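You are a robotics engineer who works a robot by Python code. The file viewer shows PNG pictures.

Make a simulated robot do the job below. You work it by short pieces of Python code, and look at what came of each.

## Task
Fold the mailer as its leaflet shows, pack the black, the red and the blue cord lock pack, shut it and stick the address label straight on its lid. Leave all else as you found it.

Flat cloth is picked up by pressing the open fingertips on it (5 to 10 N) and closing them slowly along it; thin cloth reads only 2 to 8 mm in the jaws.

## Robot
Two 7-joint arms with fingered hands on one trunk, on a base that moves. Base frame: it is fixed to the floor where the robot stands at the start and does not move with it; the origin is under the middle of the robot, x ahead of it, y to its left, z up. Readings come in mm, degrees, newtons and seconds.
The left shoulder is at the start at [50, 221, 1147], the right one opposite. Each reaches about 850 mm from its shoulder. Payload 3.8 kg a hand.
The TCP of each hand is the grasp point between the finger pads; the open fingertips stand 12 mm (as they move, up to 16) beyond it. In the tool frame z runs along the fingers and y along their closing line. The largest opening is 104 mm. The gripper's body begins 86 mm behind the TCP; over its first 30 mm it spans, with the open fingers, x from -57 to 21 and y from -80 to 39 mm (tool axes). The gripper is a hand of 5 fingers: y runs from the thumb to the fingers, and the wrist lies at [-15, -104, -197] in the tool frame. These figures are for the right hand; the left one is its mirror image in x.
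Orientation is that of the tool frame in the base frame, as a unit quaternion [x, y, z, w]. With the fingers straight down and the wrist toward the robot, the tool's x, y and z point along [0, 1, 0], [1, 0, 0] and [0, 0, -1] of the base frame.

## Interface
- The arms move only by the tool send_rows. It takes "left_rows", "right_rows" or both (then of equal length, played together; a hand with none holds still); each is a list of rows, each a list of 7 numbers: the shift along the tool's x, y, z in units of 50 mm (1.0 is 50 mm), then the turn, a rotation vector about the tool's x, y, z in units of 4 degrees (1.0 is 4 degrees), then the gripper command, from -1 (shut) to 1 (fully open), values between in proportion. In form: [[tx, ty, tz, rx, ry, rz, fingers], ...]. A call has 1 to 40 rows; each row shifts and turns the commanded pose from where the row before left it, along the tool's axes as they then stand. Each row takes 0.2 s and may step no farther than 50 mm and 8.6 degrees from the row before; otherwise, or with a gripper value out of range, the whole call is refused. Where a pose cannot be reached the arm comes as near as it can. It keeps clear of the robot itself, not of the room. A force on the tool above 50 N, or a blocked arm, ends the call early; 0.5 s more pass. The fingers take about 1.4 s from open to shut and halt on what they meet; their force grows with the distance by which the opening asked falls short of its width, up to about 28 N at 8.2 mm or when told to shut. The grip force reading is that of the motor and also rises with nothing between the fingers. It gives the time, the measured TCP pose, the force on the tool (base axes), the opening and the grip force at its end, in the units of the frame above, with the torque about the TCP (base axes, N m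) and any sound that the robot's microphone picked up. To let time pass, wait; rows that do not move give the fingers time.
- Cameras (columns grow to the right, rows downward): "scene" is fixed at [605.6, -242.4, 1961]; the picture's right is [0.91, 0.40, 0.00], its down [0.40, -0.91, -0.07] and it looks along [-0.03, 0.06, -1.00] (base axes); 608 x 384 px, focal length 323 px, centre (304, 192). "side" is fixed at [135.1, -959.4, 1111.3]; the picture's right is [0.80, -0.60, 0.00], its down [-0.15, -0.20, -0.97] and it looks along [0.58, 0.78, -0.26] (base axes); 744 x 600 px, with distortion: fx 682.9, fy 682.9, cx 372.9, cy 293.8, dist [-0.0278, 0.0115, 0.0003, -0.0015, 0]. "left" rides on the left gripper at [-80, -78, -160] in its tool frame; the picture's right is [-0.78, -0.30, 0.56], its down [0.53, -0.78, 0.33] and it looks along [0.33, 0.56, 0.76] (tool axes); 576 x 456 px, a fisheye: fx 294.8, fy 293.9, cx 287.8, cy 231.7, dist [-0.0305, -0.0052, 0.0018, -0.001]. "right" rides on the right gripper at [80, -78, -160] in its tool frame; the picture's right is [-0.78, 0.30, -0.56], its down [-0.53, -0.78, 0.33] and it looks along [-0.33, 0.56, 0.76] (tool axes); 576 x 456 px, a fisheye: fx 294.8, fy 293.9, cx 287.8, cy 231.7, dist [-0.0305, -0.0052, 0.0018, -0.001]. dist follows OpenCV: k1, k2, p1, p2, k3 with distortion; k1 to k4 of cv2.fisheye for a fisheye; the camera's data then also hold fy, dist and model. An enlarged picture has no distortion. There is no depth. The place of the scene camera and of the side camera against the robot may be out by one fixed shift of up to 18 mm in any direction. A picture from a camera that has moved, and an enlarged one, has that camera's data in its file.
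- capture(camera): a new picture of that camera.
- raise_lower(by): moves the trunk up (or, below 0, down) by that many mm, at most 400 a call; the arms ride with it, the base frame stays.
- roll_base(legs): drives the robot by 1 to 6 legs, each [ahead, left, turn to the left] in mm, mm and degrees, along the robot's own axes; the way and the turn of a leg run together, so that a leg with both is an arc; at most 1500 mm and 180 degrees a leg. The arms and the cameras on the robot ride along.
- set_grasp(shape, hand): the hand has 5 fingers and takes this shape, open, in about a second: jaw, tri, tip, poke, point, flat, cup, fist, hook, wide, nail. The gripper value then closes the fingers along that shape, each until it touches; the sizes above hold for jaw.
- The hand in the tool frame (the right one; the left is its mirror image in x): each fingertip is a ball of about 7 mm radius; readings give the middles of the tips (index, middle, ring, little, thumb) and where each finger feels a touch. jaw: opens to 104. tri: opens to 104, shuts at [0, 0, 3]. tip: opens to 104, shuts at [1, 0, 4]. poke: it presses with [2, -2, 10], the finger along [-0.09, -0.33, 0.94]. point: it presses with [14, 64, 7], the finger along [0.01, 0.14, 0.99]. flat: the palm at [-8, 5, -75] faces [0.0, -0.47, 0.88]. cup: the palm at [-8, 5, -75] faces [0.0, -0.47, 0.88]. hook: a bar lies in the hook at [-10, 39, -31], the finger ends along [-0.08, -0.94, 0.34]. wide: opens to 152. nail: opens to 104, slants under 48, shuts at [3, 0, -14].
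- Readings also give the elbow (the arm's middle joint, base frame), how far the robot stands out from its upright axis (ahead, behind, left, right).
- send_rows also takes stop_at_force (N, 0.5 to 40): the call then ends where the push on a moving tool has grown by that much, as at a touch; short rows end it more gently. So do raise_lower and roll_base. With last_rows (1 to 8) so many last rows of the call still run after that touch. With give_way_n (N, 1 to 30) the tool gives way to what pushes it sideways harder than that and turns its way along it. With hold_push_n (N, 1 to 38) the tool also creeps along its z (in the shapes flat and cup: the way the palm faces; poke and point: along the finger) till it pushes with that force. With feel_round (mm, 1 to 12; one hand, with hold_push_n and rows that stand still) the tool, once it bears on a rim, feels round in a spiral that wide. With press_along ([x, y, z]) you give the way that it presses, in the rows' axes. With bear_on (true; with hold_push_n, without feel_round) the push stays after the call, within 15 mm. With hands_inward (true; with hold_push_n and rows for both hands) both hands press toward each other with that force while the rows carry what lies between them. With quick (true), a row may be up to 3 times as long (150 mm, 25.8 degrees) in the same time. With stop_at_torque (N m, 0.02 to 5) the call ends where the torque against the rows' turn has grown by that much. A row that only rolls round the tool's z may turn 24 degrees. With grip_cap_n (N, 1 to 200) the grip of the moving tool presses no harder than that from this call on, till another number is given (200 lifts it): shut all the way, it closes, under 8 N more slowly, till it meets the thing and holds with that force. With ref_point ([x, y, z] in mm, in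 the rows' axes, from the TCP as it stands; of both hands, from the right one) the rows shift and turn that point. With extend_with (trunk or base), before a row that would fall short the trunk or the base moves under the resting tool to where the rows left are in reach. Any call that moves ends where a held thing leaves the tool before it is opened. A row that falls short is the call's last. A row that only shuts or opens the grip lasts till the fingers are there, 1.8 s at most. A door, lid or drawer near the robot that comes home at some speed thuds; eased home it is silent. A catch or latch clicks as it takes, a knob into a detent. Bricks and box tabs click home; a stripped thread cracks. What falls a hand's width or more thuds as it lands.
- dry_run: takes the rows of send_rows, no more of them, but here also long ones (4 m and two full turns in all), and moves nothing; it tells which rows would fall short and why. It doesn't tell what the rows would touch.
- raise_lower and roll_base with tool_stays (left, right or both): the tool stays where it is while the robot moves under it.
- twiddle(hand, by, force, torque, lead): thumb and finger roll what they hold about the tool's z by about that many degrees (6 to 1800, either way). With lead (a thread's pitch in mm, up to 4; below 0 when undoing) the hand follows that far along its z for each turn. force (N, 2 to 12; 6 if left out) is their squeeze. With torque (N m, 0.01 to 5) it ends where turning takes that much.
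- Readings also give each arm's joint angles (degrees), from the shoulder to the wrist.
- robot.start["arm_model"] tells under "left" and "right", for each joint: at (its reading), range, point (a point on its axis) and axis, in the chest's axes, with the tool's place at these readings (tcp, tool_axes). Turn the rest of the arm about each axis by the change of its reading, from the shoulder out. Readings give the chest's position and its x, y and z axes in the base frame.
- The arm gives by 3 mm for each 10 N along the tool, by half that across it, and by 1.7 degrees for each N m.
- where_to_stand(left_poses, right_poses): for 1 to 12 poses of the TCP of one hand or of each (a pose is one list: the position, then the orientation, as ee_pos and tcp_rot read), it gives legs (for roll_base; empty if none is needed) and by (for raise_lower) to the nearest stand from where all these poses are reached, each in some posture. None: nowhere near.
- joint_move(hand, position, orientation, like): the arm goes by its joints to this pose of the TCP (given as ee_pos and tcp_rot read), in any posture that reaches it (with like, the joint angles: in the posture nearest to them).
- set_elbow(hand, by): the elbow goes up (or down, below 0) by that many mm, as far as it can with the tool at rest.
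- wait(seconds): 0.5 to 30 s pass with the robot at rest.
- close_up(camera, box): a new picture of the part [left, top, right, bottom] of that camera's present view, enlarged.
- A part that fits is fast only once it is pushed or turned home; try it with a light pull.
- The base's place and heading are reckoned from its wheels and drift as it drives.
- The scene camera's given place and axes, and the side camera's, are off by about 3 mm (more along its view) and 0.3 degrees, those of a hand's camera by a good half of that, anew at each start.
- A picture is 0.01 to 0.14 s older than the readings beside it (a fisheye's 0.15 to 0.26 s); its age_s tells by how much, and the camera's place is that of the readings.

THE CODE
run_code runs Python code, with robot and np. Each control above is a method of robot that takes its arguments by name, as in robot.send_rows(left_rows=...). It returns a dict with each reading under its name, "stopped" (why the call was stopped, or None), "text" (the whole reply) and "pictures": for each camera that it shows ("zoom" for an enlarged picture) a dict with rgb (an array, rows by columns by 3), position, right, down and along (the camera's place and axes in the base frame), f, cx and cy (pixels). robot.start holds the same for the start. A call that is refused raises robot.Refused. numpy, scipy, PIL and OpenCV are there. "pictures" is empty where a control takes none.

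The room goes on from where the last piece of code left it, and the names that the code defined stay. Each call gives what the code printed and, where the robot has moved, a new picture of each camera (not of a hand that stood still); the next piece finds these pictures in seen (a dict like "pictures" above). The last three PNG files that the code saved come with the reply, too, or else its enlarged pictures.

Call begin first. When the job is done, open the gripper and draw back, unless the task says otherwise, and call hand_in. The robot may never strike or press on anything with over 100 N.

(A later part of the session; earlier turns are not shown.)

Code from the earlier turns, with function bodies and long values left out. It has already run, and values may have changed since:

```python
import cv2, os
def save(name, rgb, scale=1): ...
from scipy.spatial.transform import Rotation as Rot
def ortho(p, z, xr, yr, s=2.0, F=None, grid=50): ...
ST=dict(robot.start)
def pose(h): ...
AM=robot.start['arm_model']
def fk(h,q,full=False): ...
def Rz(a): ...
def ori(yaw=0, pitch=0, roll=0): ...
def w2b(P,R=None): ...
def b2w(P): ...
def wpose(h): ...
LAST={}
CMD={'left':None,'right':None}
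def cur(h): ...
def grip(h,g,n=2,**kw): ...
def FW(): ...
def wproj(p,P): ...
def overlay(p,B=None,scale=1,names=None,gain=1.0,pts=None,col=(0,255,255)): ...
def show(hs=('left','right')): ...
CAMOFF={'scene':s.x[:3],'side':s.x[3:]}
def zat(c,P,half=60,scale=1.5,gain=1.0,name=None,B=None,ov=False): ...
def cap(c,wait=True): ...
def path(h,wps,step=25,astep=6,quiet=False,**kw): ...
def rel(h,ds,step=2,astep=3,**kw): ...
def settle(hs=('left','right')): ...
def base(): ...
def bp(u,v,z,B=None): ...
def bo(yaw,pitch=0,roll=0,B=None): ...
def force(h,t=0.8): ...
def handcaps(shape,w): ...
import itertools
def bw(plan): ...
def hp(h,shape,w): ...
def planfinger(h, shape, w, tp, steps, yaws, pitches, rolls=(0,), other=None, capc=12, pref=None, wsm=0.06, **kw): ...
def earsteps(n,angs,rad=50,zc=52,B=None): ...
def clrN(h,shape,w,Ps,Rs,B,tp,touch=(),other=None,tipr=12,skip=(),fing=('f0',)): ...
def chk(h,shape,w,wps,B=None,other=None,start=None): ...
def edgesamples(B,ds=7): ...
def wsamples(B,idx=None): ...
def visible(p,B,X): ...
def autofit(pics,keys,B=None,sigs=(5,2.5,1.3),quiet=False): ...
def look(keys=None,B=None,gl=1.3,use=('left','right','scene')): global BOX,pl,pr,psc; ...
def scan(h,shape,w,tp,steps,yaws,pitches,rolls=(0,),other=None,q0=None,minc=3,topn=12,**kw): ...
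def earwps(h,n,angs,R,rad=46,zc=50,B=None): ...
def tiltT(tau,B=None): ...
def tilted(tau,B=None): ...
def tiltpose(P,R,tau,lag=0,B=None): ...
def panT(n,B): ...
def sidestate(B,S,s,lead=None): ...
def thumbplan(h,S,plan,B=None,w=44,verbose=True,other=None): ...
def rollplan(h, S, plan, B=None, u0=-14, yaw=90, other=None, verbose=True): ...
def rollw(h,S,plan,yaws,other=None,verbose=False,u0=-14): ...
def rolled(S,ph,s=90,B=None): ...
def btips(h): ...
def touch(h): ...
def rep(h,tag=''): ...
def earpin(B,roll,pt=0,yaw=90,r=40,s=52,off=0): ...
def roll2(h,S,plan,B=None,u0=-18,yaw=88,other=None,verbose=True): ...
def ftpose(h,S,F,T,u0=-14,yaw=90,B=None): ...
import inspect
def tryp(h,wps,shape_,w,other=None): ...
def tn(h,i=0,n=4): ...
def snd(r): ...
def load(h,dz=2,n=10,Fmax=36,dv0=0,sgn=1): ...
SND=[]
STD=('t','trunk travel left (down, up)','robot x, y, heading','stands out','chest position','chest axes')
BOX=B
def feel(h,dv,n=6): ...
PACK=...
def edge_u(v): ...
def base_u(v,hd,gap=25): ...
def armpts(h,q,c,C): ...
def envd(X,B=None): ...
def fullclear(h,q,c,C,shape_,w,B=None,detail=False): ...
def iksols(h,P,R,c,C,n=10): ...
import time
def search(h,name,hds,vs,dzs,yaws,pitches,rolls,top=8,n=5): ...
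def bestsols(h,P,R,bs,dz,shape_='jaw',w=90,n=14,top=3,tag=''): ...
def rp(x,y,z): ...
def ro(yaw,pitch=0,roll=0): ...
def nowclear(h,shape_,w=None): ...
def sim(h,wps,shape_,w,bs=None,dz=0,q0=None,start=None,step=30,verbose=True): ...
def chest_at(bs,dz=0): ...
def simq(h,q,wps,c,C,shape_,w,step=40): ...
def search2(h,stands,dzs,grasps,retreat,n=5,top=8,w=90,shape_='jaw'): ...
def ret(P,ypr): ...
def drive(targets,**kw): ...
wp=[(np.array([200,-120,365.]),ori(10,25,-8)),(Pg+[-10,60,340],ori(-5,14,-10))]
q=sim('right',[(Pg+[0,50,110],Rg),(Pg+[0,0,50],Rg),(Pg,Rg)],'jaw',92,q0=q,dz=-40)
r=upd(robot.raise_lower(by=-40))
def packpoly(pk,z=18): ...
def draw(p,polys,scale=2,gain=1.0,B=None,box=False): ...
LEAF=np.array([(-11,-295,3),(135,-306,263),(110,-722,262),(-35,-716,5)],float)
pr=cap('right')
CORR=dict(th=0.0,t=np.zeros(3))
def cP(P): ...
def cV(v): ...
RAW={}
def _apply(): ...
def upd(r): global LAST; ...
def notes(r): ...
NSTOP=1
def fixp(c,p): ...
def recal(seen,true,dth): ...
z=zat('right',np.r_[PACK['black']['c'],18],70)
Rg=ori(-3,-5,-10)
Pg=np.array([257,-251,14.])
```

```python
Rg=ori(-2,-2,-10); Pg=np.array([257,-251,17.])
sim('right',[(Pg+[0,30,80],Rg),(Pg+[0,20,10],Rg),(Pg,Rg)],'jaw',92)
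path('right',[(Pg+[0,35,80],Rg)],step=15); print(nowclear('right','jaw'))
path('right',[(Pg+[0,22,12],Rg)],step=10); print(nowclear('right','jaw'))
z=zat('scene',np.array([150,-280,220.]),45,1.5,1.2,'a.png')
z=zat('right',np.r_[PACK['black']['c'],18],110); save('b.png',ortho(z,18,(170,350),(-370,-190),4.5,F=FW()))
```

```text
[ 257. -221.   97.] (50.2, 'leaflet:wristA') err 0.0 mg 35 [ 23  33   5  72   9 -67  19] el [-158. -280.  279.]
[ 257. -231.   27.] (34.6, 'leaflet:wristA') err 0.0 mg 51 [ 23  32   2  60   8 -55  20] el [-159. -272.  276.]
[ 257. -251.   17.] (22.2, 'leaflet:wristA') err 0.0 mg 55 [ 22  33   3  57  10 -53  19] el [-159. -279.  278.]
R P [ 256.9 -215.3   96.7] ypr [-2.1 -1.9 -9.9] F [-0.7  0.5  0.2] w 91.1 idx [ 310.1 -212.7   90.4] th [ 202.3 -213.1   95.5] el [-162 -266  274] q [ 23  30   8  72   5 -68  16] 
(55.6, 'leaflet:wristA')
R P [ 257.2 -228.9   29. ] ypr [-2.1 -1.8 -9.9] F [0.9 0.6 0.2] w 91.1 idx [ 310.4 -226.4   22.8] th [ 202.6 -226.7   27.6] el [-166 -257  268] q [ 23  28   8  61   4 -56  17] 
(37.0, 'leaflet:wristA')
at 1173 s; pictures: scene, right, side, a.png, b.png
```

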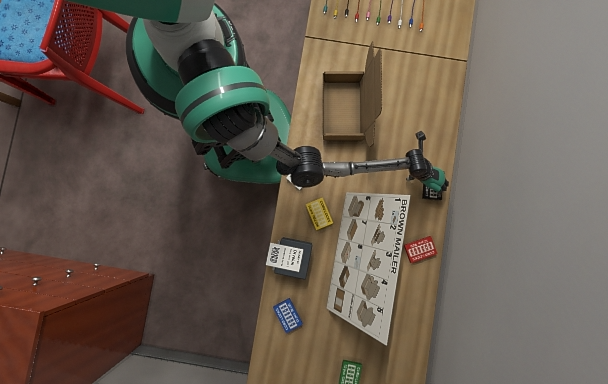

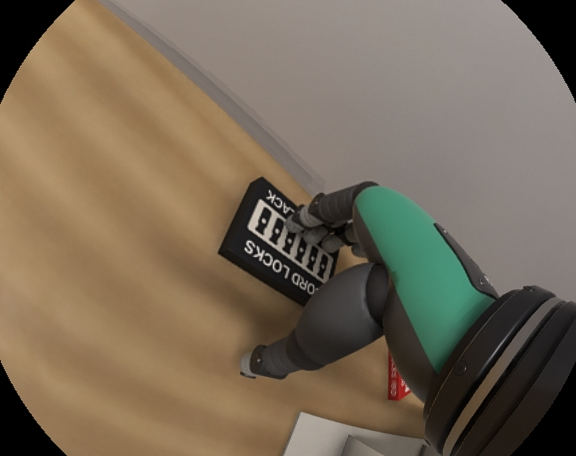

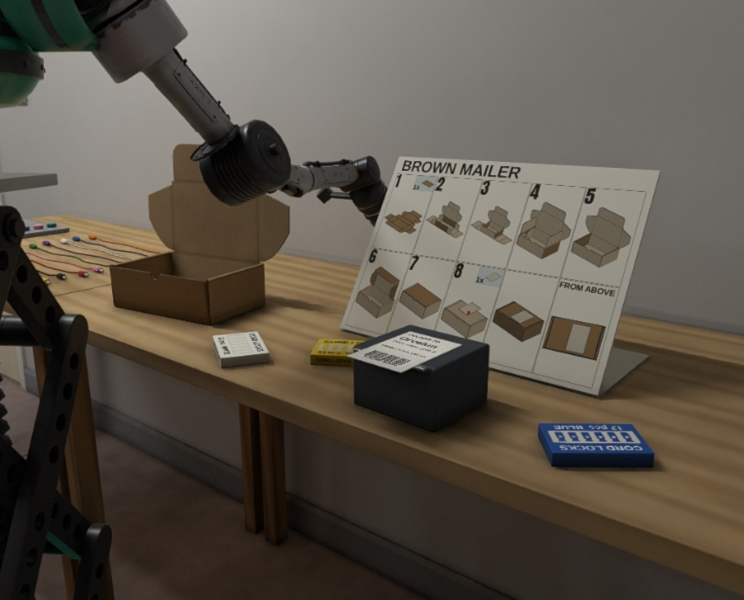

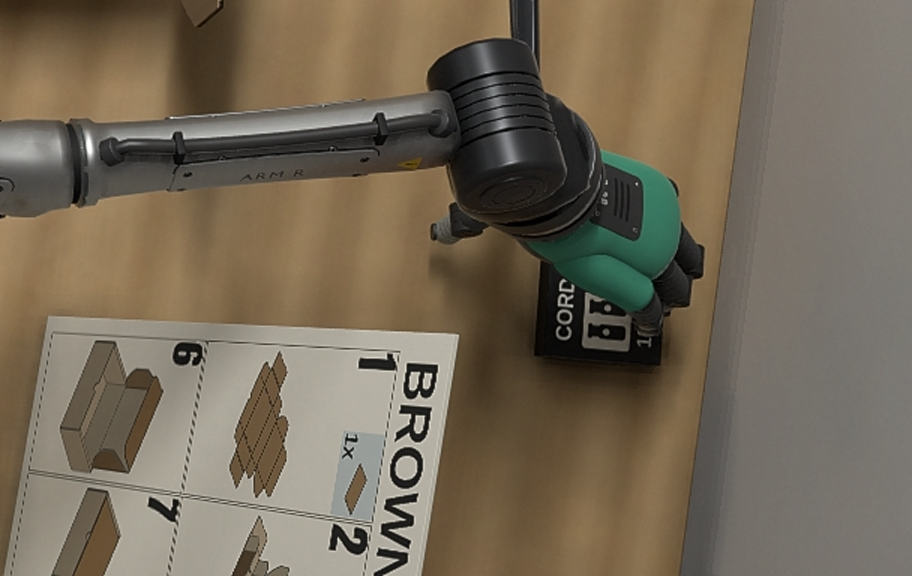

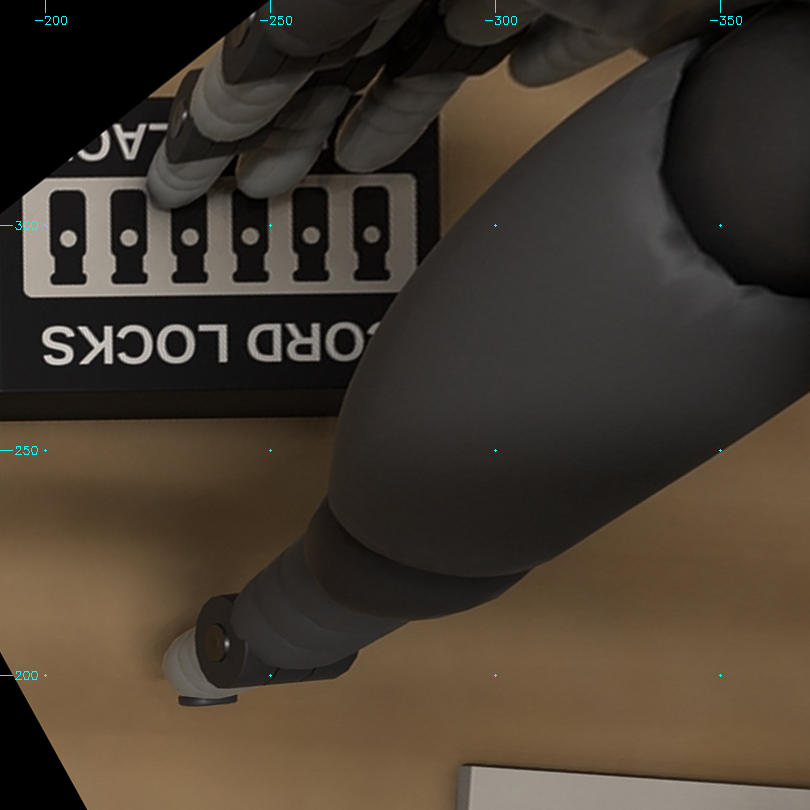

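```python
print(LAST.get('right_touch'))
rel('right',[[0,0,60]],step=10)
rel('right',[[-10,60,60]],step=15)
z=zat('scene',np.array([290,-250,18.]),36); save('a.png',ortho(z,17.5,(200,380),(-330,-150),4.5,F=FW()))
z=zat('right',np.array([296,-238,18.]),90); save('b.png',ortho(z,17.5,(200,380),(-330,-150),4.5,F=FW()))
```

```text
None
R P [ 256.8 -228.2   87.5] ypr [-2.1 -1.8 -9.9] F [0.  0.5 0. ] w 91.4 idx [ 310.  -224.9   81.2] th [ 202.2 -226.    86.1] el [-162 -273  272] q [ 22  31   9  71   6 -66  15] 
R P [ 246.7 -169.1  149.4] ypr [ -2.1  -1.8 -10.1] F [-0.1 -0.7  0. ] w 91.4 idx [ 299.9 -165.9  143. ] th [ 192.1 -166.9  148. ] el [-153 -249  274] q [ 26  28   6  80   2 -78  19]
at 1181 s; pictures: scene, right, side, a.png, b.png
```

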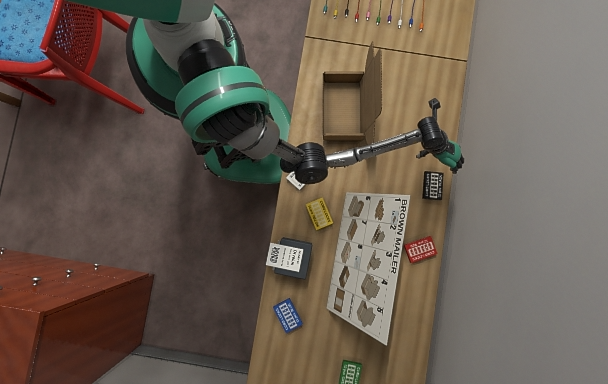

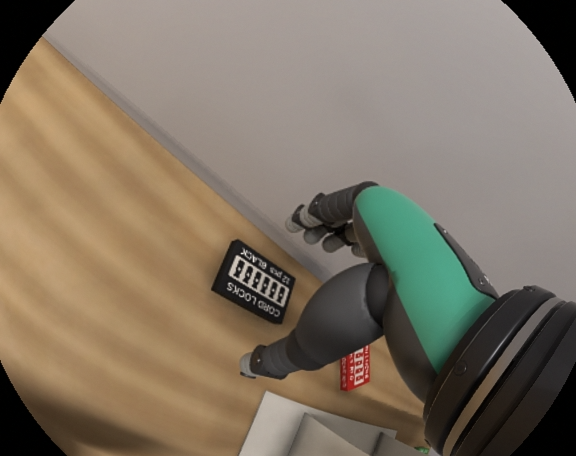

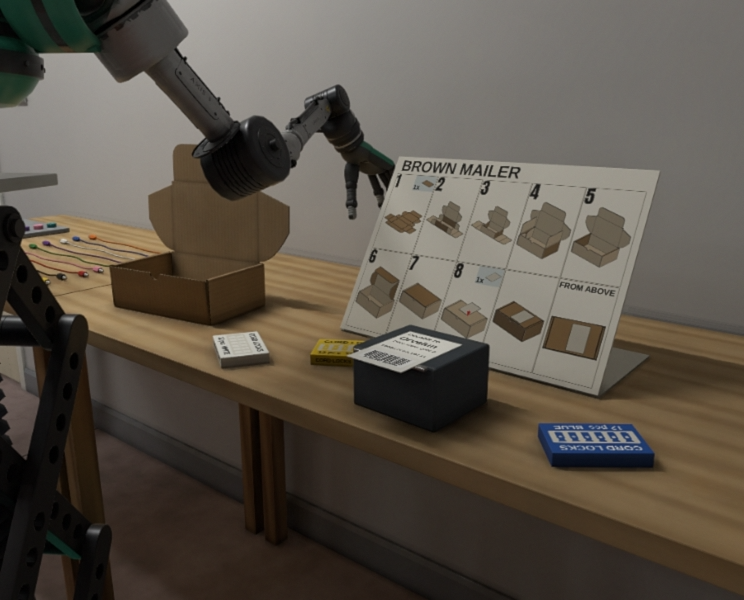

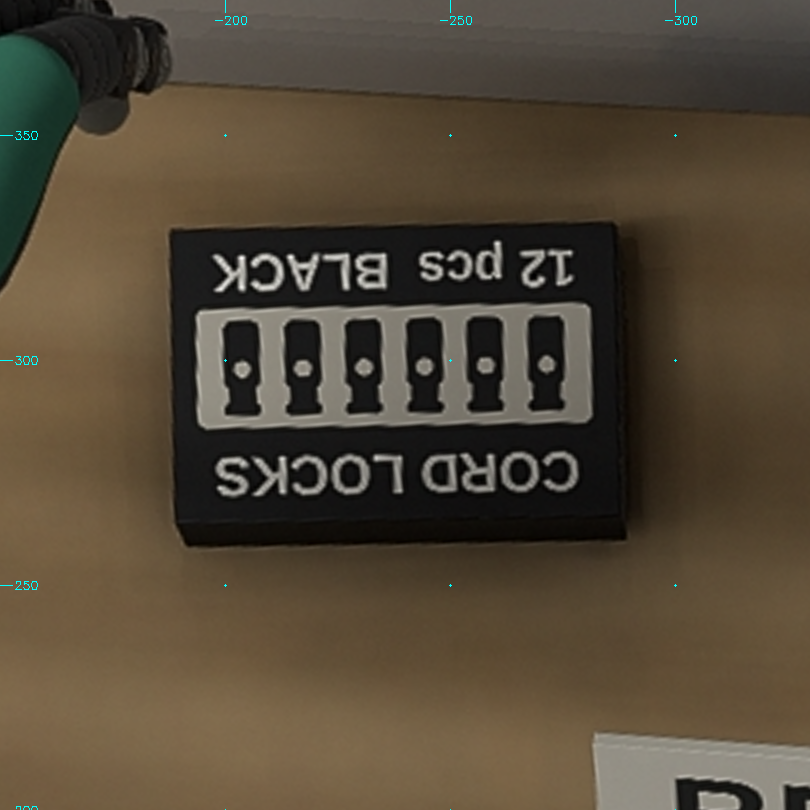

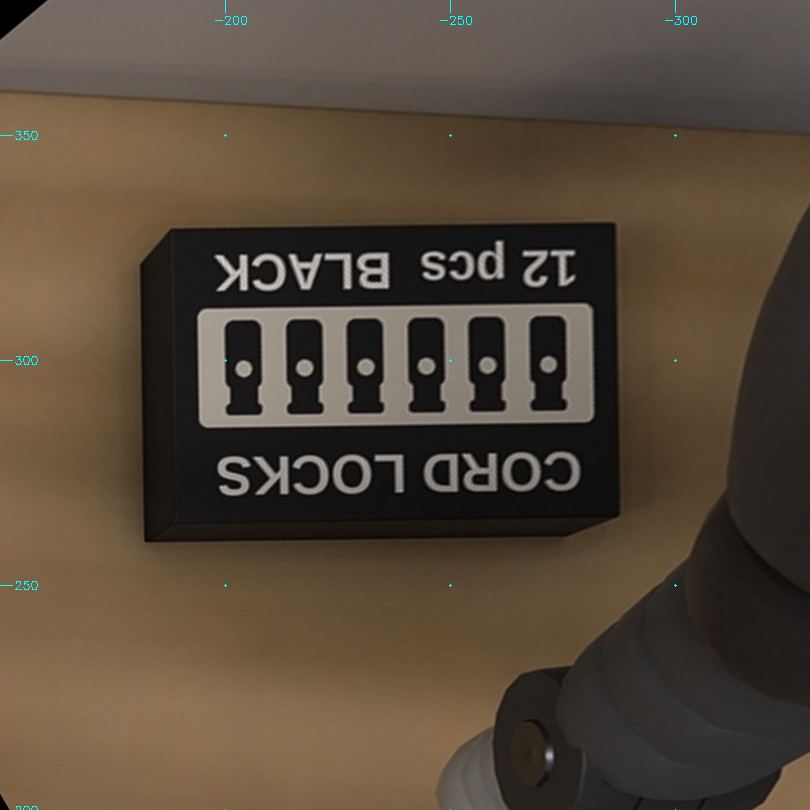

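```python
PACK['black']=dict(c=np.array([297.3,-237.9]),a=91.0)
Rg=ori(0,-1.5,-5); Pg=np.array([294,-226,15.])
sim('right',[(Pg+[0,0,60],Rg),(Pg,Rg)],'jaw',84)
path('right',[(Pg+[-8,10,70],Rg,84/52-1),(Pg+[0,0,25],Rg)],step=12); print(nowclear('right','jaw'))
z=zat('right',np.array([296,-238,18.]),130); save('b.png',ortho(z,17.5,(200,380),(-330,-150),4.5,F=FW()))
```

```text
[ 294. -226.   75.] (27.4, 'wall:f3') err 0.0 mg 42 [ 31  32   6  55  13 -57  10] el [-132. -260.  297.]
[ 294. -226.   15.] (27.4, 'wall:f3') err 0.0 mg 38 [ 35  30   4  40  13 -45   9] el [-122. -243.  303.]
R P [ 293.7 -223.6   39.6] ypr [-0.3 -1.4 -4.8] F [ 0.7 -0.5 -0.3] w 85.2 idx [ 342.6 -219.1   33.7] th [ 244.  -224.2   38.4] el [-131 -247  295] q [ 33  30   8  47  11 -50   8] 
(26.8, 'wall:f3')
at 1188 s; pictures: scene, right, side, b.png
```

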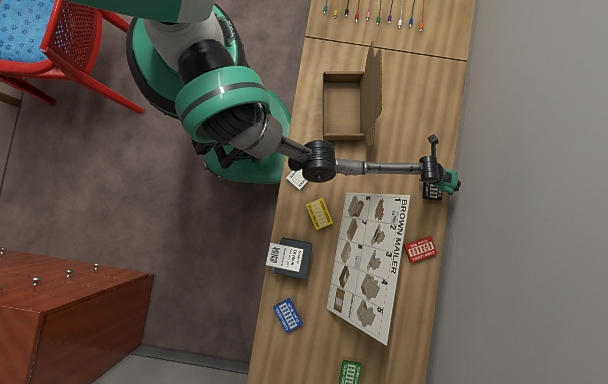

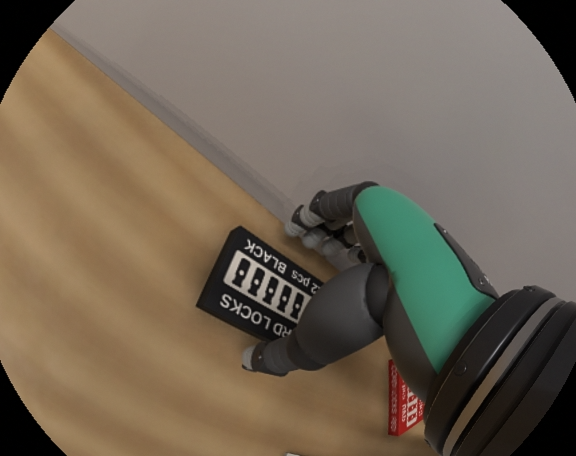

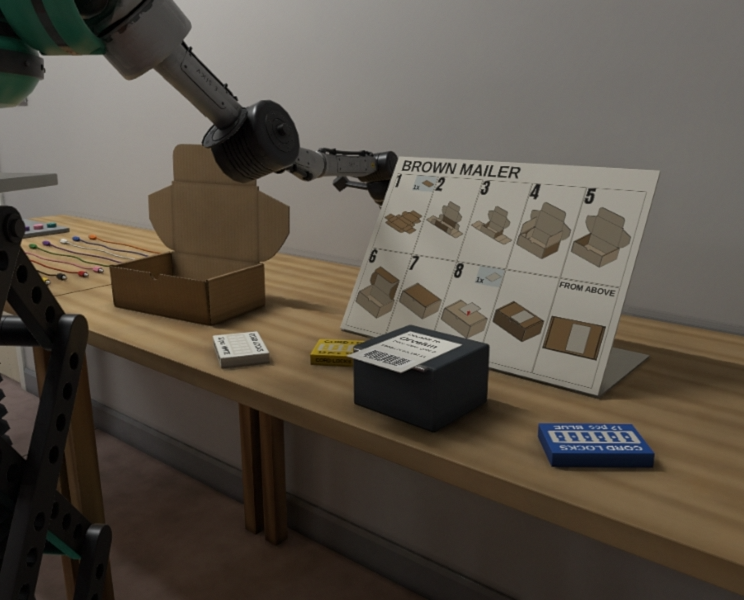

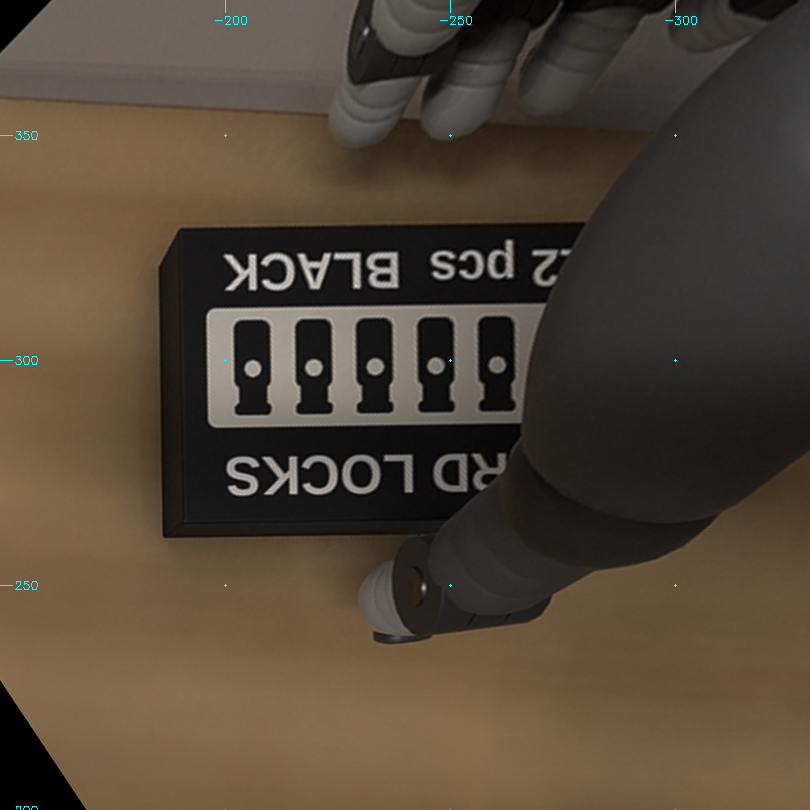

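```python
r=path('right',[(Pg+[1,0,-3],Rg)],step=4,stop_at_force=3)
P=wpose('right')[0]
if r['stopped']: path('right',[(np.r_[Pg[:2]+[1,0],P[2]+2.5],Rg)],step=2)
else: path('right',[(Pg+[1,0,-1],Rg)],step=2)
grip('right',-1,n=4,grip_cap_n=10); show('right')
rel('right',[[0,0,30]],step=6)
z=zat('right',np.array([296,-238,48.]),130,1.0,1.2,'b.png')
```

```text
> stopped in row 8 (right hand): the force on the tool changed by as much as was asked
R P [ 296.1 -225.    11.9] ypr [-0.3 -1.3 -5. ] F [ 0.3 -0.1  1.9] w 85.1 idx [ 345.  -220.6    6.1] th [ 246.4 -225.6   10.6] el [-122 -235  302] q [ 36  29   7  38  10 -44   7] {'touch': [[10.1, 54.7, 11.0], None, None, None, None]}
R P [ 296.  -224.9   13.8] ypr [ 0.2 -1.8 -4.9] F [-0.5  0.4  0. ] w 84.4 idx [ 344.8 -220.     7.5] th [ 246.3 -225.9   12.9] el [-121 -238  304] q [ 36  29   7  38  11 -45   6] 
R P [ 296.  -224.9   13.7] ypr [ 0.2 -1.8 -4.9] F [-0.9  0.7 -0.7] w 60.3 idx [ 331.  -219.5    7.8] th [ 256.4 -224.6   11.7] el [-121 -238  304] q [ 36  29   7  38  11 -44   6] {'touch': [[5.8, 31.3, 4.9], [-10.6, 30.7, 4.1], [-27.7, 30.3, -0.1], None, [-0.6, -34.1, 2.3]]}
R P [ 295.4 -226.    45.3] ypr [ 0.2 -1.7 -4.8] F [ 0.2 -0.7 -0.4] w 60.1 idx [ 329.8 -220.2   39.9] th [ 254.3 -224.8   44.3] el [-130 -246  294] q [ 34  30   8  48  11 -51   7] {'touch': [[6.2, 29.3, 4.1], [-10.8, 30.1, 4.1], [-27.8, 29.9, 0.1], None, [1.1, -34.1, 3.2]]}
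at 1199 s; pictures: scene, right, side, b.png
```

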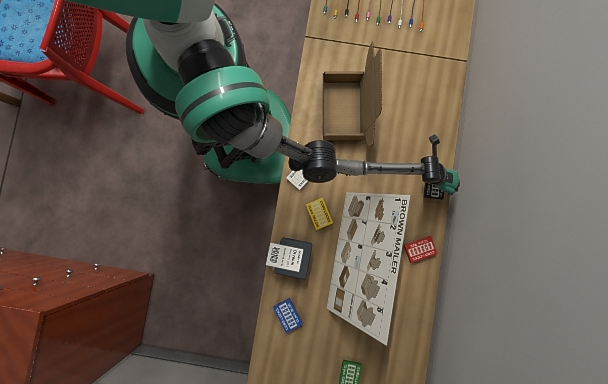

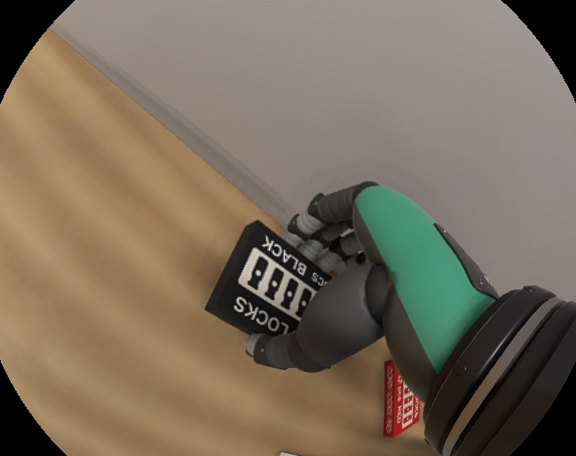

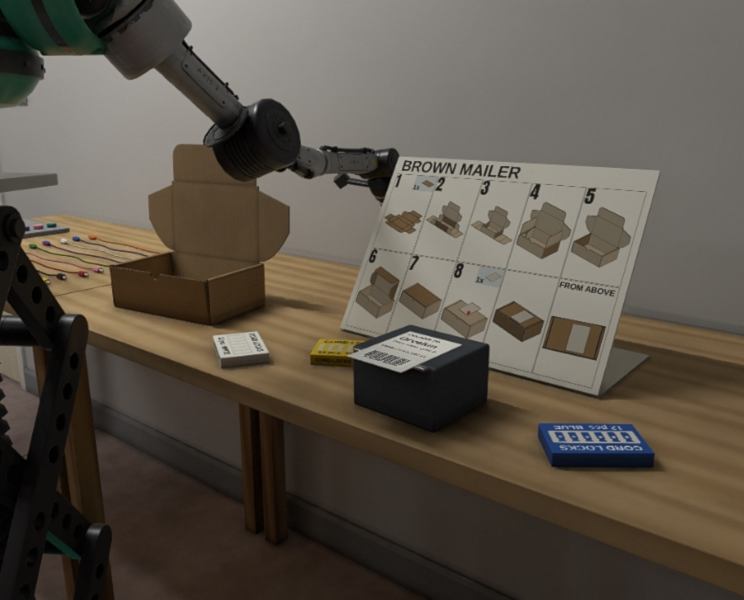

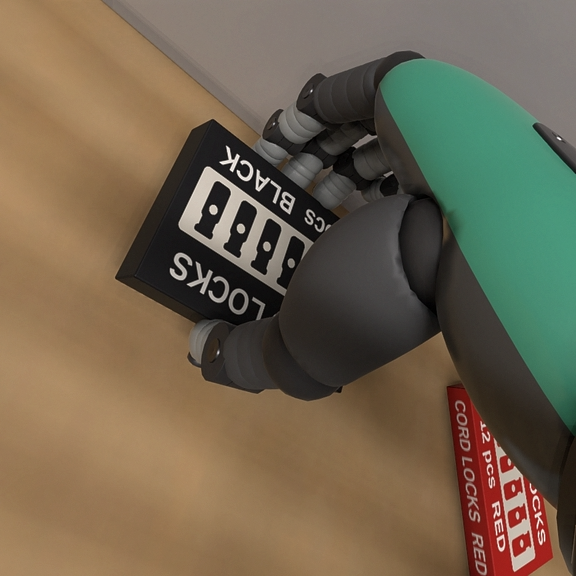

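```python
Rb=bo(90,-1.7,-4.9)
wp=[(np.array([270,-200,150.]),Rg),(np.array([230,-190,270.]),ori(15,8,-5)),(np.array([90,-215,290.]),ori(60,5,-5)),(np.array([-60,-180,260.]),bo(85,0,-5)),(bp(-14,-30,170),Rb),(bp(-6,0,110),Rb),(bp(-6,0,17),Rb)]
q=sim('right',wp,'jaw',62)
```

```text
[ 270. -200.  150.] (38.4, 'leaflet:fore') err 0.0 mg 43 [ 27  34   7  74  14 -72  15] el [-144. -272.  290.]
[ 230. -190.  270.] (66.1, 'wall:f3') err 0.0 mg 41 [ 13  52  11 100  37 -73  14] el [-167. -365.  327.]
[  90. -215.  290.] (65.4, 'leaflet:t') err 0.0 mg 30 [-21  53  45 114  81 -79 -32] el [-250. -430.  341.]
[ -60. -180.  260.] (68.0, 'box:f3') err 0.0 mg 9 [-35  42  51 135  91 -90 -51] el [-321. -435.  324.]
[-69. -23. 170.] (40.6, 'box:f3') err 0.0 mg 8 [ -9  63  -5 131  72 -62 -31] el [-205. -418.  356.]
[-64.   8. 110.] (29.8, 'box:f3') err 0.0 mg 16 [  2  58 -23 122  65 -56 -31] el [-191. -390.  332.]
[-64.   8.  17.] (17.5, 'box:wristA') err 0.0 mg 25 [  4  53 -34 109  62 -46 -39] el [-199. -374.  308.]
at 1199 s; pictures: none, as the robot has not moved
```

```python
path('right',wp[:2],step=18,astep=5); print(nowclear('right','jaw'))
path('right',wp[2:4],step=18,astep=5); print(nowclear('right','jaw'))
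path('right',[(bp(-20,-20,160),Rb)],step=18,astep=5); print(nowclear('right','jaw'))
pr=cap('right'); Br=autofit([pr],['x','y','th'],BOX); save('a.png',overlay(pr,Br,scale=2))
```

```text
R P [ 227.  -189.1  271.2] ypr [15.5  7.8 -4.9] F [-0.4  0.8 -0.9] w 59.6 idx [ 258.9 -173.9  271.5] th [ 188.  -199.2  263.5] el [-168 -308  281] q [ 19  36  19 100  26 -81   1] {'touch': [[5.6, 29.8, 3.4], [-10.6, 30.1, 4.1], [-28.2, 30.6, -0.2], None, [0.9, -35.6, 2.0]]}
(100.7, 'wall:f3')
off by [-0.7 -2.9  3.7]
R P [ -60.7 -182.9  263.7] ypr [90.8  0.  -5.2] F [-0.1 -0.3 -0.3] w 60.6 idx [ -66.9 -148.4  259.3] th [ -61.3 -223.9  261.5] el [-318 -409  290] q [-26  37  49 135  88 -98 -51] {'touch': [[6.1, 29.5, 3.8], [-10.5, 29.9, 4.0], [-28.5, 30.2, -0.1], None, [1.1, -34.9, 2.6]]}
(75.2, 'box:f3')
R P [-77.8 -14.6 159.7] ypr [95.8 -1.7 -5. ] F [ 0.3 -1.4 -1.2] w 60.6 idx [-86.9  19.2 154.3] th [-72.8 -55.3 158. ] el [-257 -369  271] q [-10  40   0 131  60 -79 -38] {'touch': [[6.6, 29.9, 3.5], [-11.1, 29.1, 3.7], [-26.8, 30.1, 0.2], None, [-0.3, -35.1, 3.4]]}
(48.9, 'box:f3')
{'x': -58.4, 'y': 4.1, 'th': 6.1}
at 1214 s; pictures: scene, right, side, a.png
```

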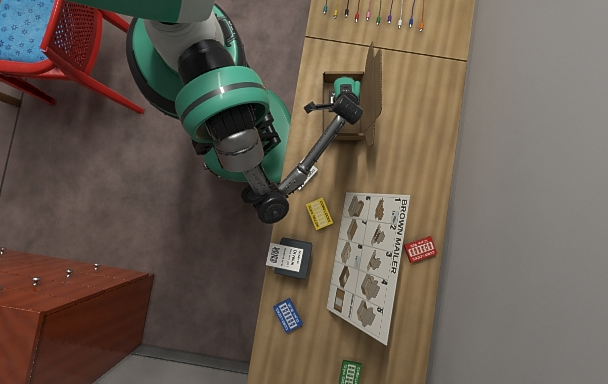

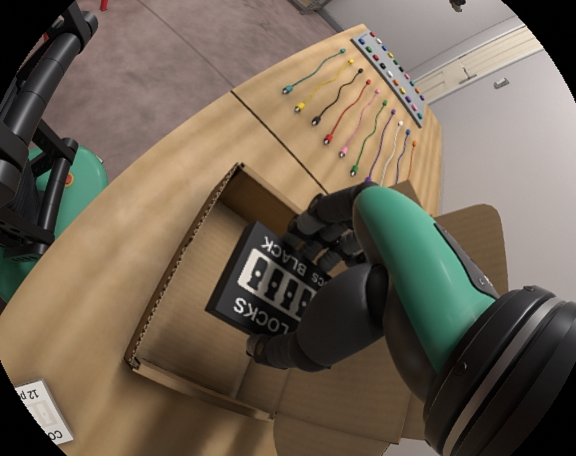

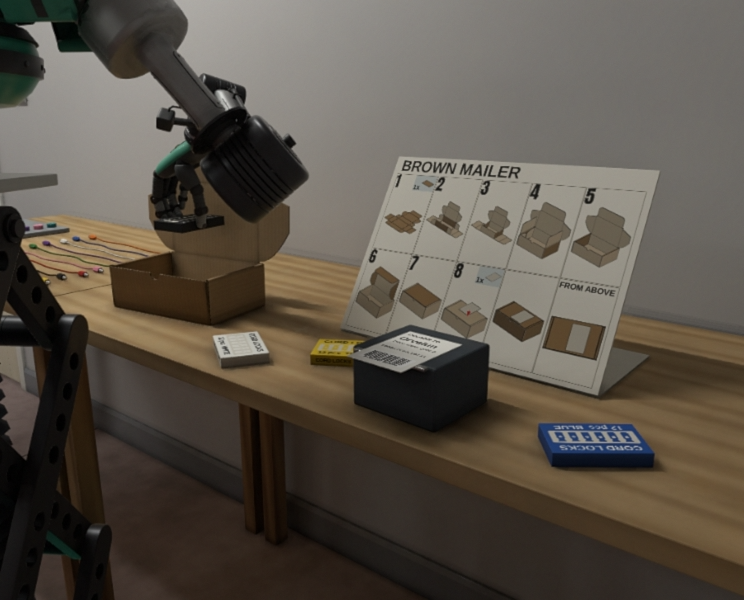

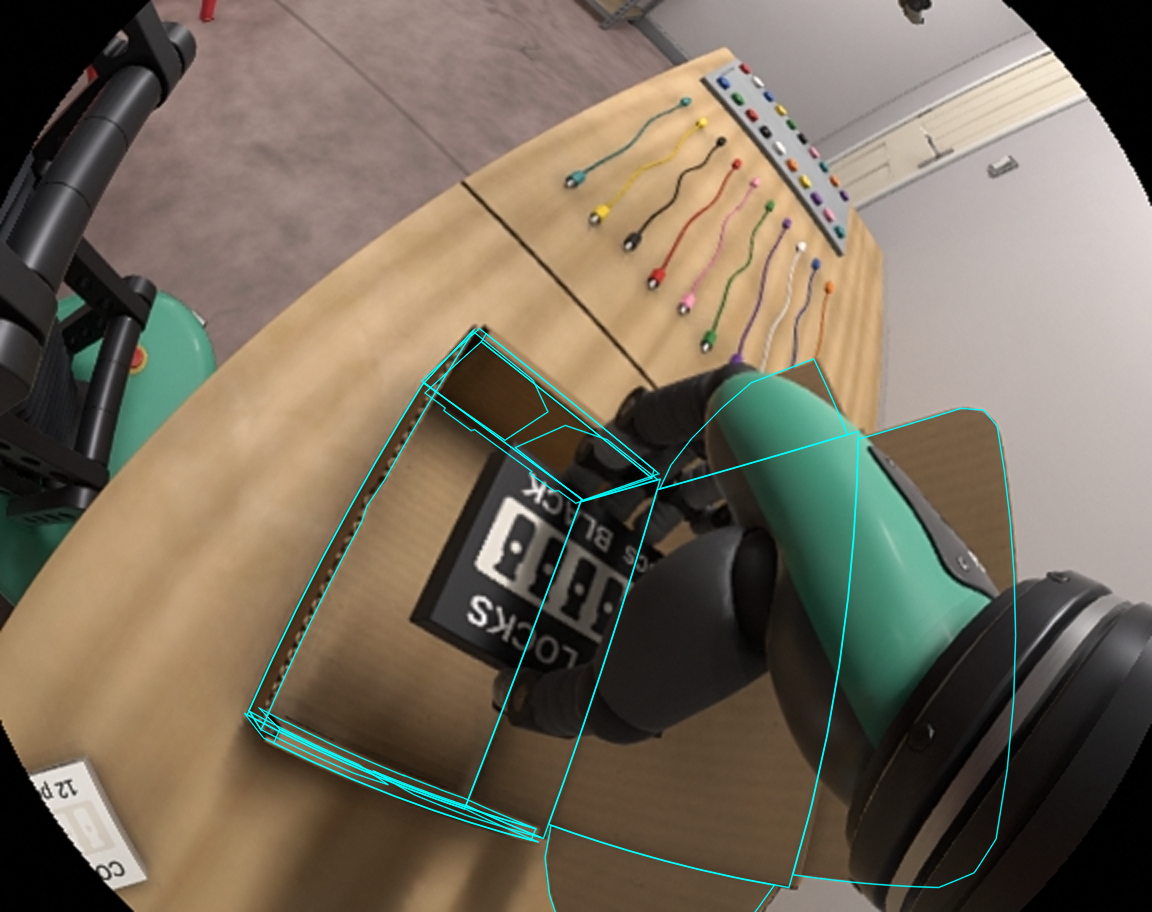

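```python
Rb=bo(90,-1.7,-4.9,Br)
path('right',[(bp(-12,0,110,Br),Rb),(bp(-8,0,28,Br),Rb)],step=12)
r=path('right',[(bp(-7,0,10,Br),Rb)],step=2,stop_at_force=2.5)
grip('right',86/52-1,n=3); show('right')
settle(('right',)); rel('right',[[0,0,8]],step=3,quiet=True)
path('right',[(bp(-12,0,130,Br),Rb),(bp(-30,-30,190,Br),Rb)],step=15)
```

```text
off by [-1.7 -3.2  2.4]
R P [-68.    0.1  30.4] ypr [96.1 -1.8 -5. ] F [ 0.2 -0.1  0. ] w 59.7 idx [-77.3  33.7  24.9] th [-63.9 -41.4  28.8] el [-274 -346  251] q [-10  34 -11 112  54 -64 -51] {'touch': [[6.0, 29.4, 4.5], [-11.5, 29.9, 4.5], [-26.9, 29.7, -0.3], None, [1.0, -36.1, 3.2]]}
  > stopped in row 10 (right hand): the force on the tool changed by as much as was asked
R P [-66.3   0.7  15.9] ypr [96.1 -1.7 -5. ] F [ 0.1 -0.7  1.8] w 59.7 idx [-75.5  34.4  10.5] th [-62.2 -40.8  14.2] el [-271 -342  246] q [ -9  34 -12 109  54 -62 -53] {'touch': [[6.0, 29.5, 3.7], [-11.9, 30.4, 3.8], [-27.0, 29.9, -0.3], None, [0.8, -35.2, 3.2]]}
R P [-66.2   0.6  15.6] ypr [96.1 -1.8 -4.9] F [-0.3 -0.2  0.9] w 85.5 idx [-76.9  51.1  10.1] th [-60.8 -49.9  14.3] el [-271 -342  246] q [ -9  34 -12 109  54 -62 -53] 
R P [-87.3 -30.2 193. ] ypr [96.1 -1.7 -4.9] F [-0.2 -0.  -0.7] w 85.5 idx [-98.   19.3 187.1] th [-81.8 -80.8 191.6] el [-255 -385  282] q [-12  43   6 136  65 -82 -36]
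at 1229 s; pictures: scene, right, side
```

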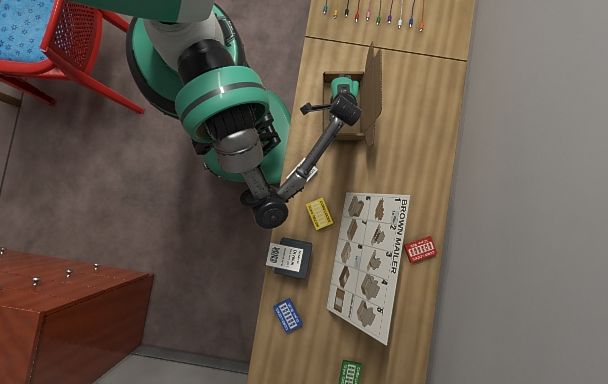

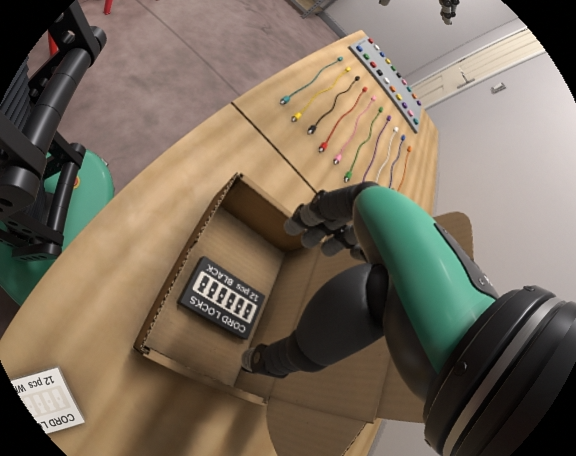

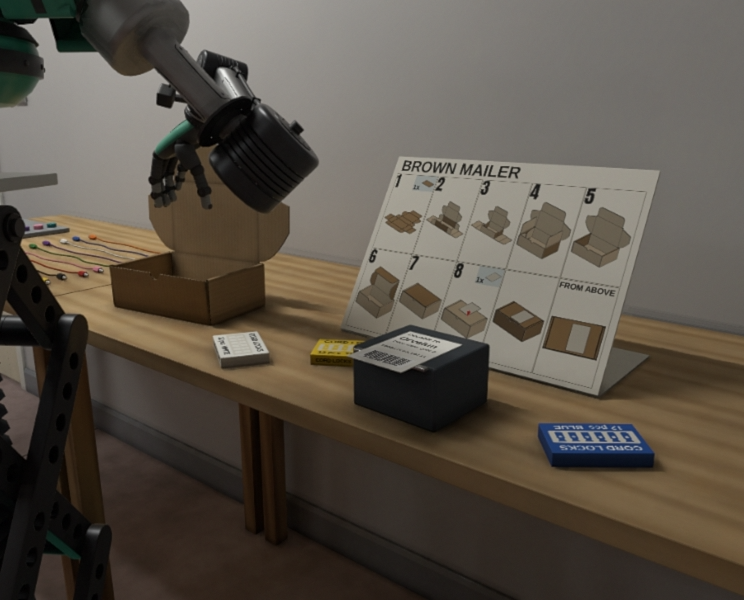

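```python
BOX.update(x=-58.4,y=6.0,th=6.0)
z=zat('scene',np.array([272,-470,18.]),36); save('a.png',ortho(z,17.5,(180,360),(-560,-380),4.5,F=FW()))
t0=time.time()
def ret(P,ypr): return [(P+[0,0,60],ori(*ypr)),(P+[-10,20,200],ori(*ypr)),(P+[-20,40,350],ori(ypr[0],ypr[1]+20,ypr[2]))]
st=[(base_u(v,hd,50),v,hd) for hd,v in [(-90,-300),(-90,-380),(-90,-240),(-80,-280),(-100,-330)]]
pk=PACK['red']; e=Rz(pk['a'])[:2,0]
a=search2('left',st,[-60,0,60],[(np.r_[pk['c']-e*12,14],(-65,p,r_)) for p in (-3,) for r_ in (0,4)],ret,top=12,n=6); print(time.time()-t0, base())
```

```text
2.37955379486084 (array([-466.9,  -19.7]), 31.2, array([-489.,  -29.,  497.]))
at 1231 s; pictures: a.png
```

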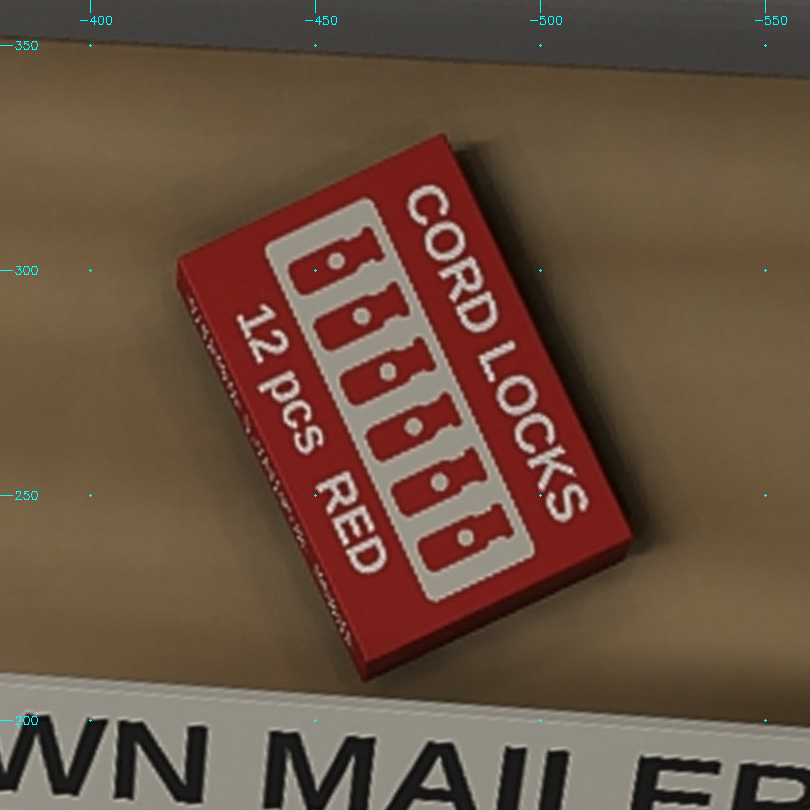

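```python
def search2(h,stands,dzs,grasps,retreat,n=5,top=8,w=90,shape_='jaw',minc=12):
    res=[]; lo,hi=np.array(AM[h]['range']).T
    for bs,dz,(P,ypr) in itertools.product(stands,dzs,grasps):
        c,C=chest_at(bs,dz); R=ori(*ypr); P=np.array(P,float)
        for q in iksols(h,P,R,c,C,n):
            if np.minimum(q-lo,hi-q).min()<15 or abs(q[4])>135 or abs(q[6])>125: continue
            if fullclear(h,q,c,C,shape_,w)[0]<minc: continue
            worst,mg,em,jump,qe=simq(h,q,retreat(P,ypr),c,C,shape_,w)
            if em<3 and mg>10: res.append((worst,mg,jump,np.round(bs),dz,P.round(),ypr,q.round().astype(int),qe.round().astype(int),armpts(h,q,c,C)[2][3].round()))
    res.sort(key=lambda r:-(r[0][0]+0.3*min(r[1],30)-0.3*r[2]))
    for r in res[:top]: print(*r)
    return res
def ret(P,ypr): return [(P+[0,0,30],ori(*ypr)),(P+[10,15,60],ori(-85,5,ypr[2])),(P+[10,30,200],ori(-88,10,0)),(P+[0,40,340],ori(-88,25,0))]
st=[(base_u(v,hd,g),v,hd) for hd,v,g in [(-90,-300,50),(-90,-380,50),(-90,-240,50),(-90,-300,38),(-90,-380,38)]]
a=search2('left',st,[-60,0,60],[(np.r_[pk['c']-e*o,14],(y,p,r_)) for o in (10,) for y in (-65,-72) for p in (-2,) for r_ in (0,-5)],ret,top=16,n=6,w=84); print(time.time()-t0)
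```

```text
(25.6, 'leaflet:fore') 13 10 [-433. -300.  -90.] 60 [ 263. -475.   14.] (-72, -2, 0) [  40   81 -126   56   68   30   52] [  45  134 -104   87   34   55   60] [  73. -340.  492.]
(24.2, 'leaflet:fore') 11 10 [-449. -380.  -90.] 0 [ 263. -475.   14.] (-72, -2, 0) [  28   95 -116   66   66   38   49] [  28  136 -112   78   51   79   54] [  65. -386.  490.]
(23.7, 'leaflet:fore') 11 10 [-445. -300.  -90.] 0 [ 263. -475.   14.] (-72, -2, 0) [ 10  94 -86  66  55  27  58] [  16  136 -100   85   59   72   54] [  69. -321.  487.]
(19.7, 'leaflet:fore') 19 8 [-433. -300.  -90.] 60 [ 263. -475.   14.] (-65, -2, 0) [ -4  83 -71  60  62  20  53] [ -5 128 -97  87  77  79  42] [  75. -314.  495.]
(22.5, 'leaflet:fore') 11 10 [-449. -380.  -90.] -60 [ 263. -475.   14.] (-72, -2, 0) [  2 106 -94  77  70  42  47] [  10  136 -115   76   68   94   54] [  61. -409.  485.]
(20.2, 'leaflet:fore') 18 10 [-445. -300.  -90.] 60 [ 263. -475.   14.] (-72, -2, 0) [  21   80 -102   51   56   30   59] [  25  129 -103   83   54   65   51] [  59. -330.  481.]
(20.6, 'leaflet:fore') 14 8 [-433. -300.  -90.] 60 [ 263. -475.   14.] (-65, -2, 0) [  37   83 -119   60   74   24   49] [  41  133 -104   87   39   56   57] [  75. -334.  499.]
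(18.6, 'leaflet:fore') 15 8 [-445. -300.  -90.] 0 [ 263. -475.   14.] (-65, -2, 0) [-17  96 -62  70  70  24  51] [  -9  132 -100   85   80   87   48] [  69. -332.  495.]
(18.6, 'leaflet:fore') 15 8 [-445. -300.  -90.] 0 [ 263. -475.   14.] (-65, -2, 0) [-22  96 -58  70  72  25  51] [-13 132 -99  85  83  89  48] [  69. -335.  496.]
(18.7, 'leaflet:fore') 12 9 [-449. -380.  -90.] 0 [ 263. -475.   14.] (-65, -2, 0) [  26   97 -113   70   73   33   47] [  26  135 -113   78   54   80   53] [  65. -385.  497.]
(16.0, 'leaflet:fore') 20 11 [-442. -240.  -90.] 60 [ 263. -475.   14.] (-72, -2, 0) [ 16  76 -82  46  29  23  78] [ 14 127 -92  85  61  60  50] [  56. -278.  465.]
(15.3, 'leaflet:fore') 19 8 [-445. -300.  -90.] 60 [ 263. -475.   14.] (-65, -2, 0) [  13   82  -90   55 -119  -23 -123] [  14  128 -101   83 -117  -70 -133] [  61. -323.  489.]
(14.2, 'wall:wristA') 24 11 [-449. -380.  -90.] 60 [ 263. -475.   14.] (-65, -2, -5) [   7   80 -102   48   70   41   60] [   7  123 -114   77   73   87   42] [  54. -392.  476.]
(14.2, 'wall:wristA') 19 10 [-437. -380.  -90.] 60 [ 263. -475.   14.] (-72, -2, -5) [  14   79 -113   48   70   46   57] [  18  128 -115   81   63   80   43] [  66. -397.  475.]
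(14.2, 'wall:wristA') 19 11 [-442. -240.  -90.] 60 [ 263. -475.   14.] (-65, -2, -5) [ 16  76 -84  44  31  25  85] [ 18 128 -92  85  58  59  51] [  54. -280.  460.]
(14.2, 'wall:wristA') 19 11 [-442. -240.  -90.] 60 [ 263. -475.   14.] (-72, -2, -5) [ 23  73 -95  37  32  33  83] [ 28 128 -94  85  49  54  55] [  49. -291.  449.]
30.3876736164093
at 1231 s; pictures: none, as the robot has not moved
```

```python
def armpts(h,q,c,C):
    p,r,pts,axs=fk(h,q,True); pts=pts@C.T+c
    X=np.vstack([np.linspace(pts[1],pts[3],8),np.linspace(pts[3],pts[5],14)]); rad=np.r_[[60]*4,[40]*3,65,65,55,40,[28]*9,36,45]
    return X,rad,pts
def drive(targets,**kw):
    global NSTOP
    b,hd,_=base(); x,y,t=ST['robot x, y, heading']; b=b2w([x,y,0])[:2]; hd=t-17.6; legs=[]
    for u,v,h in targets:
        if u is None: legs.append([0.,0.,float(h-hd)]); hd=h
        else:
            loc=Rz(-hd)[:2,:2]@(np.array([u,v])-b); legs.append([float(loc[0]),float(loc[1]),0.]); b=np.array([u,v],float)
    r=upd(robot.roll_base(legs=legs,**kw)); notes(r); settle(); print(base()); return r
def trunk(z):
    r=upd(robot.raise_lower(by=float(z-base()[2][2]))); notes(r); settle(); print(base(),ST['trunk travel left (down, up)'])
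drive([(-560,-30,None)])
trunk(590)
show('left'); show('right')
drive([(None,None,0)])
show('left'); show('right')
```

```text
(array([-564.1,  -34. ]), 31.0, array([-581.,  -40.,  498.]))
(array([-564.2,  -34. ]), 31.0, array([-588.,  -46.,  590.])) [-440.0, 17.0]
L P [-238.6  434.6  412.3] ypr [20.7 38.  -0.2] F [-0.2  0.3  0.6] w 96.9 idx [-193.3  446.   445.2] th [-281.8  418.6  374.6] el [-733  342  362] q [  2  39  -3 128  22 -48  22] 
R P [-181.1  -39.7  284.8] ypr [96.1 -1.8 -4.9] F [-0.2  0.7  0.2] w 85.5 idx [-191.8    9.8  278.8] th [-175.7  -90.3  283.5] el [-318 -425  432] q [-13  58   1 134  71 -69 -31] 
(array([-562.7,  -28.8]), 1.0, array([-594.,  -30.,  589.]))
L P [-50.  207.5 412.5] ypr [-9.1 38.  -0.3] F [-0.3  0.9  0.5] w 96.9 idx [ -5.  194.9 445.3] th [-95.4 215.2 374.8] el [-524  376  360] q [  2  39  -3 128  22 -48  22] 
R P [-237.1 -230.2  284.6] ypr [65.9 -1.7 -4.9] F [ 0.3  0.  -0.5] w 85.5 idx [-221.5 -182.   278.7] th [-257.9 -276.7  283.2] el [-552 -496  431] q [-13  58   1 134  71 -69 -31]
at 1241 s; pictures: scene, right, left, side
```

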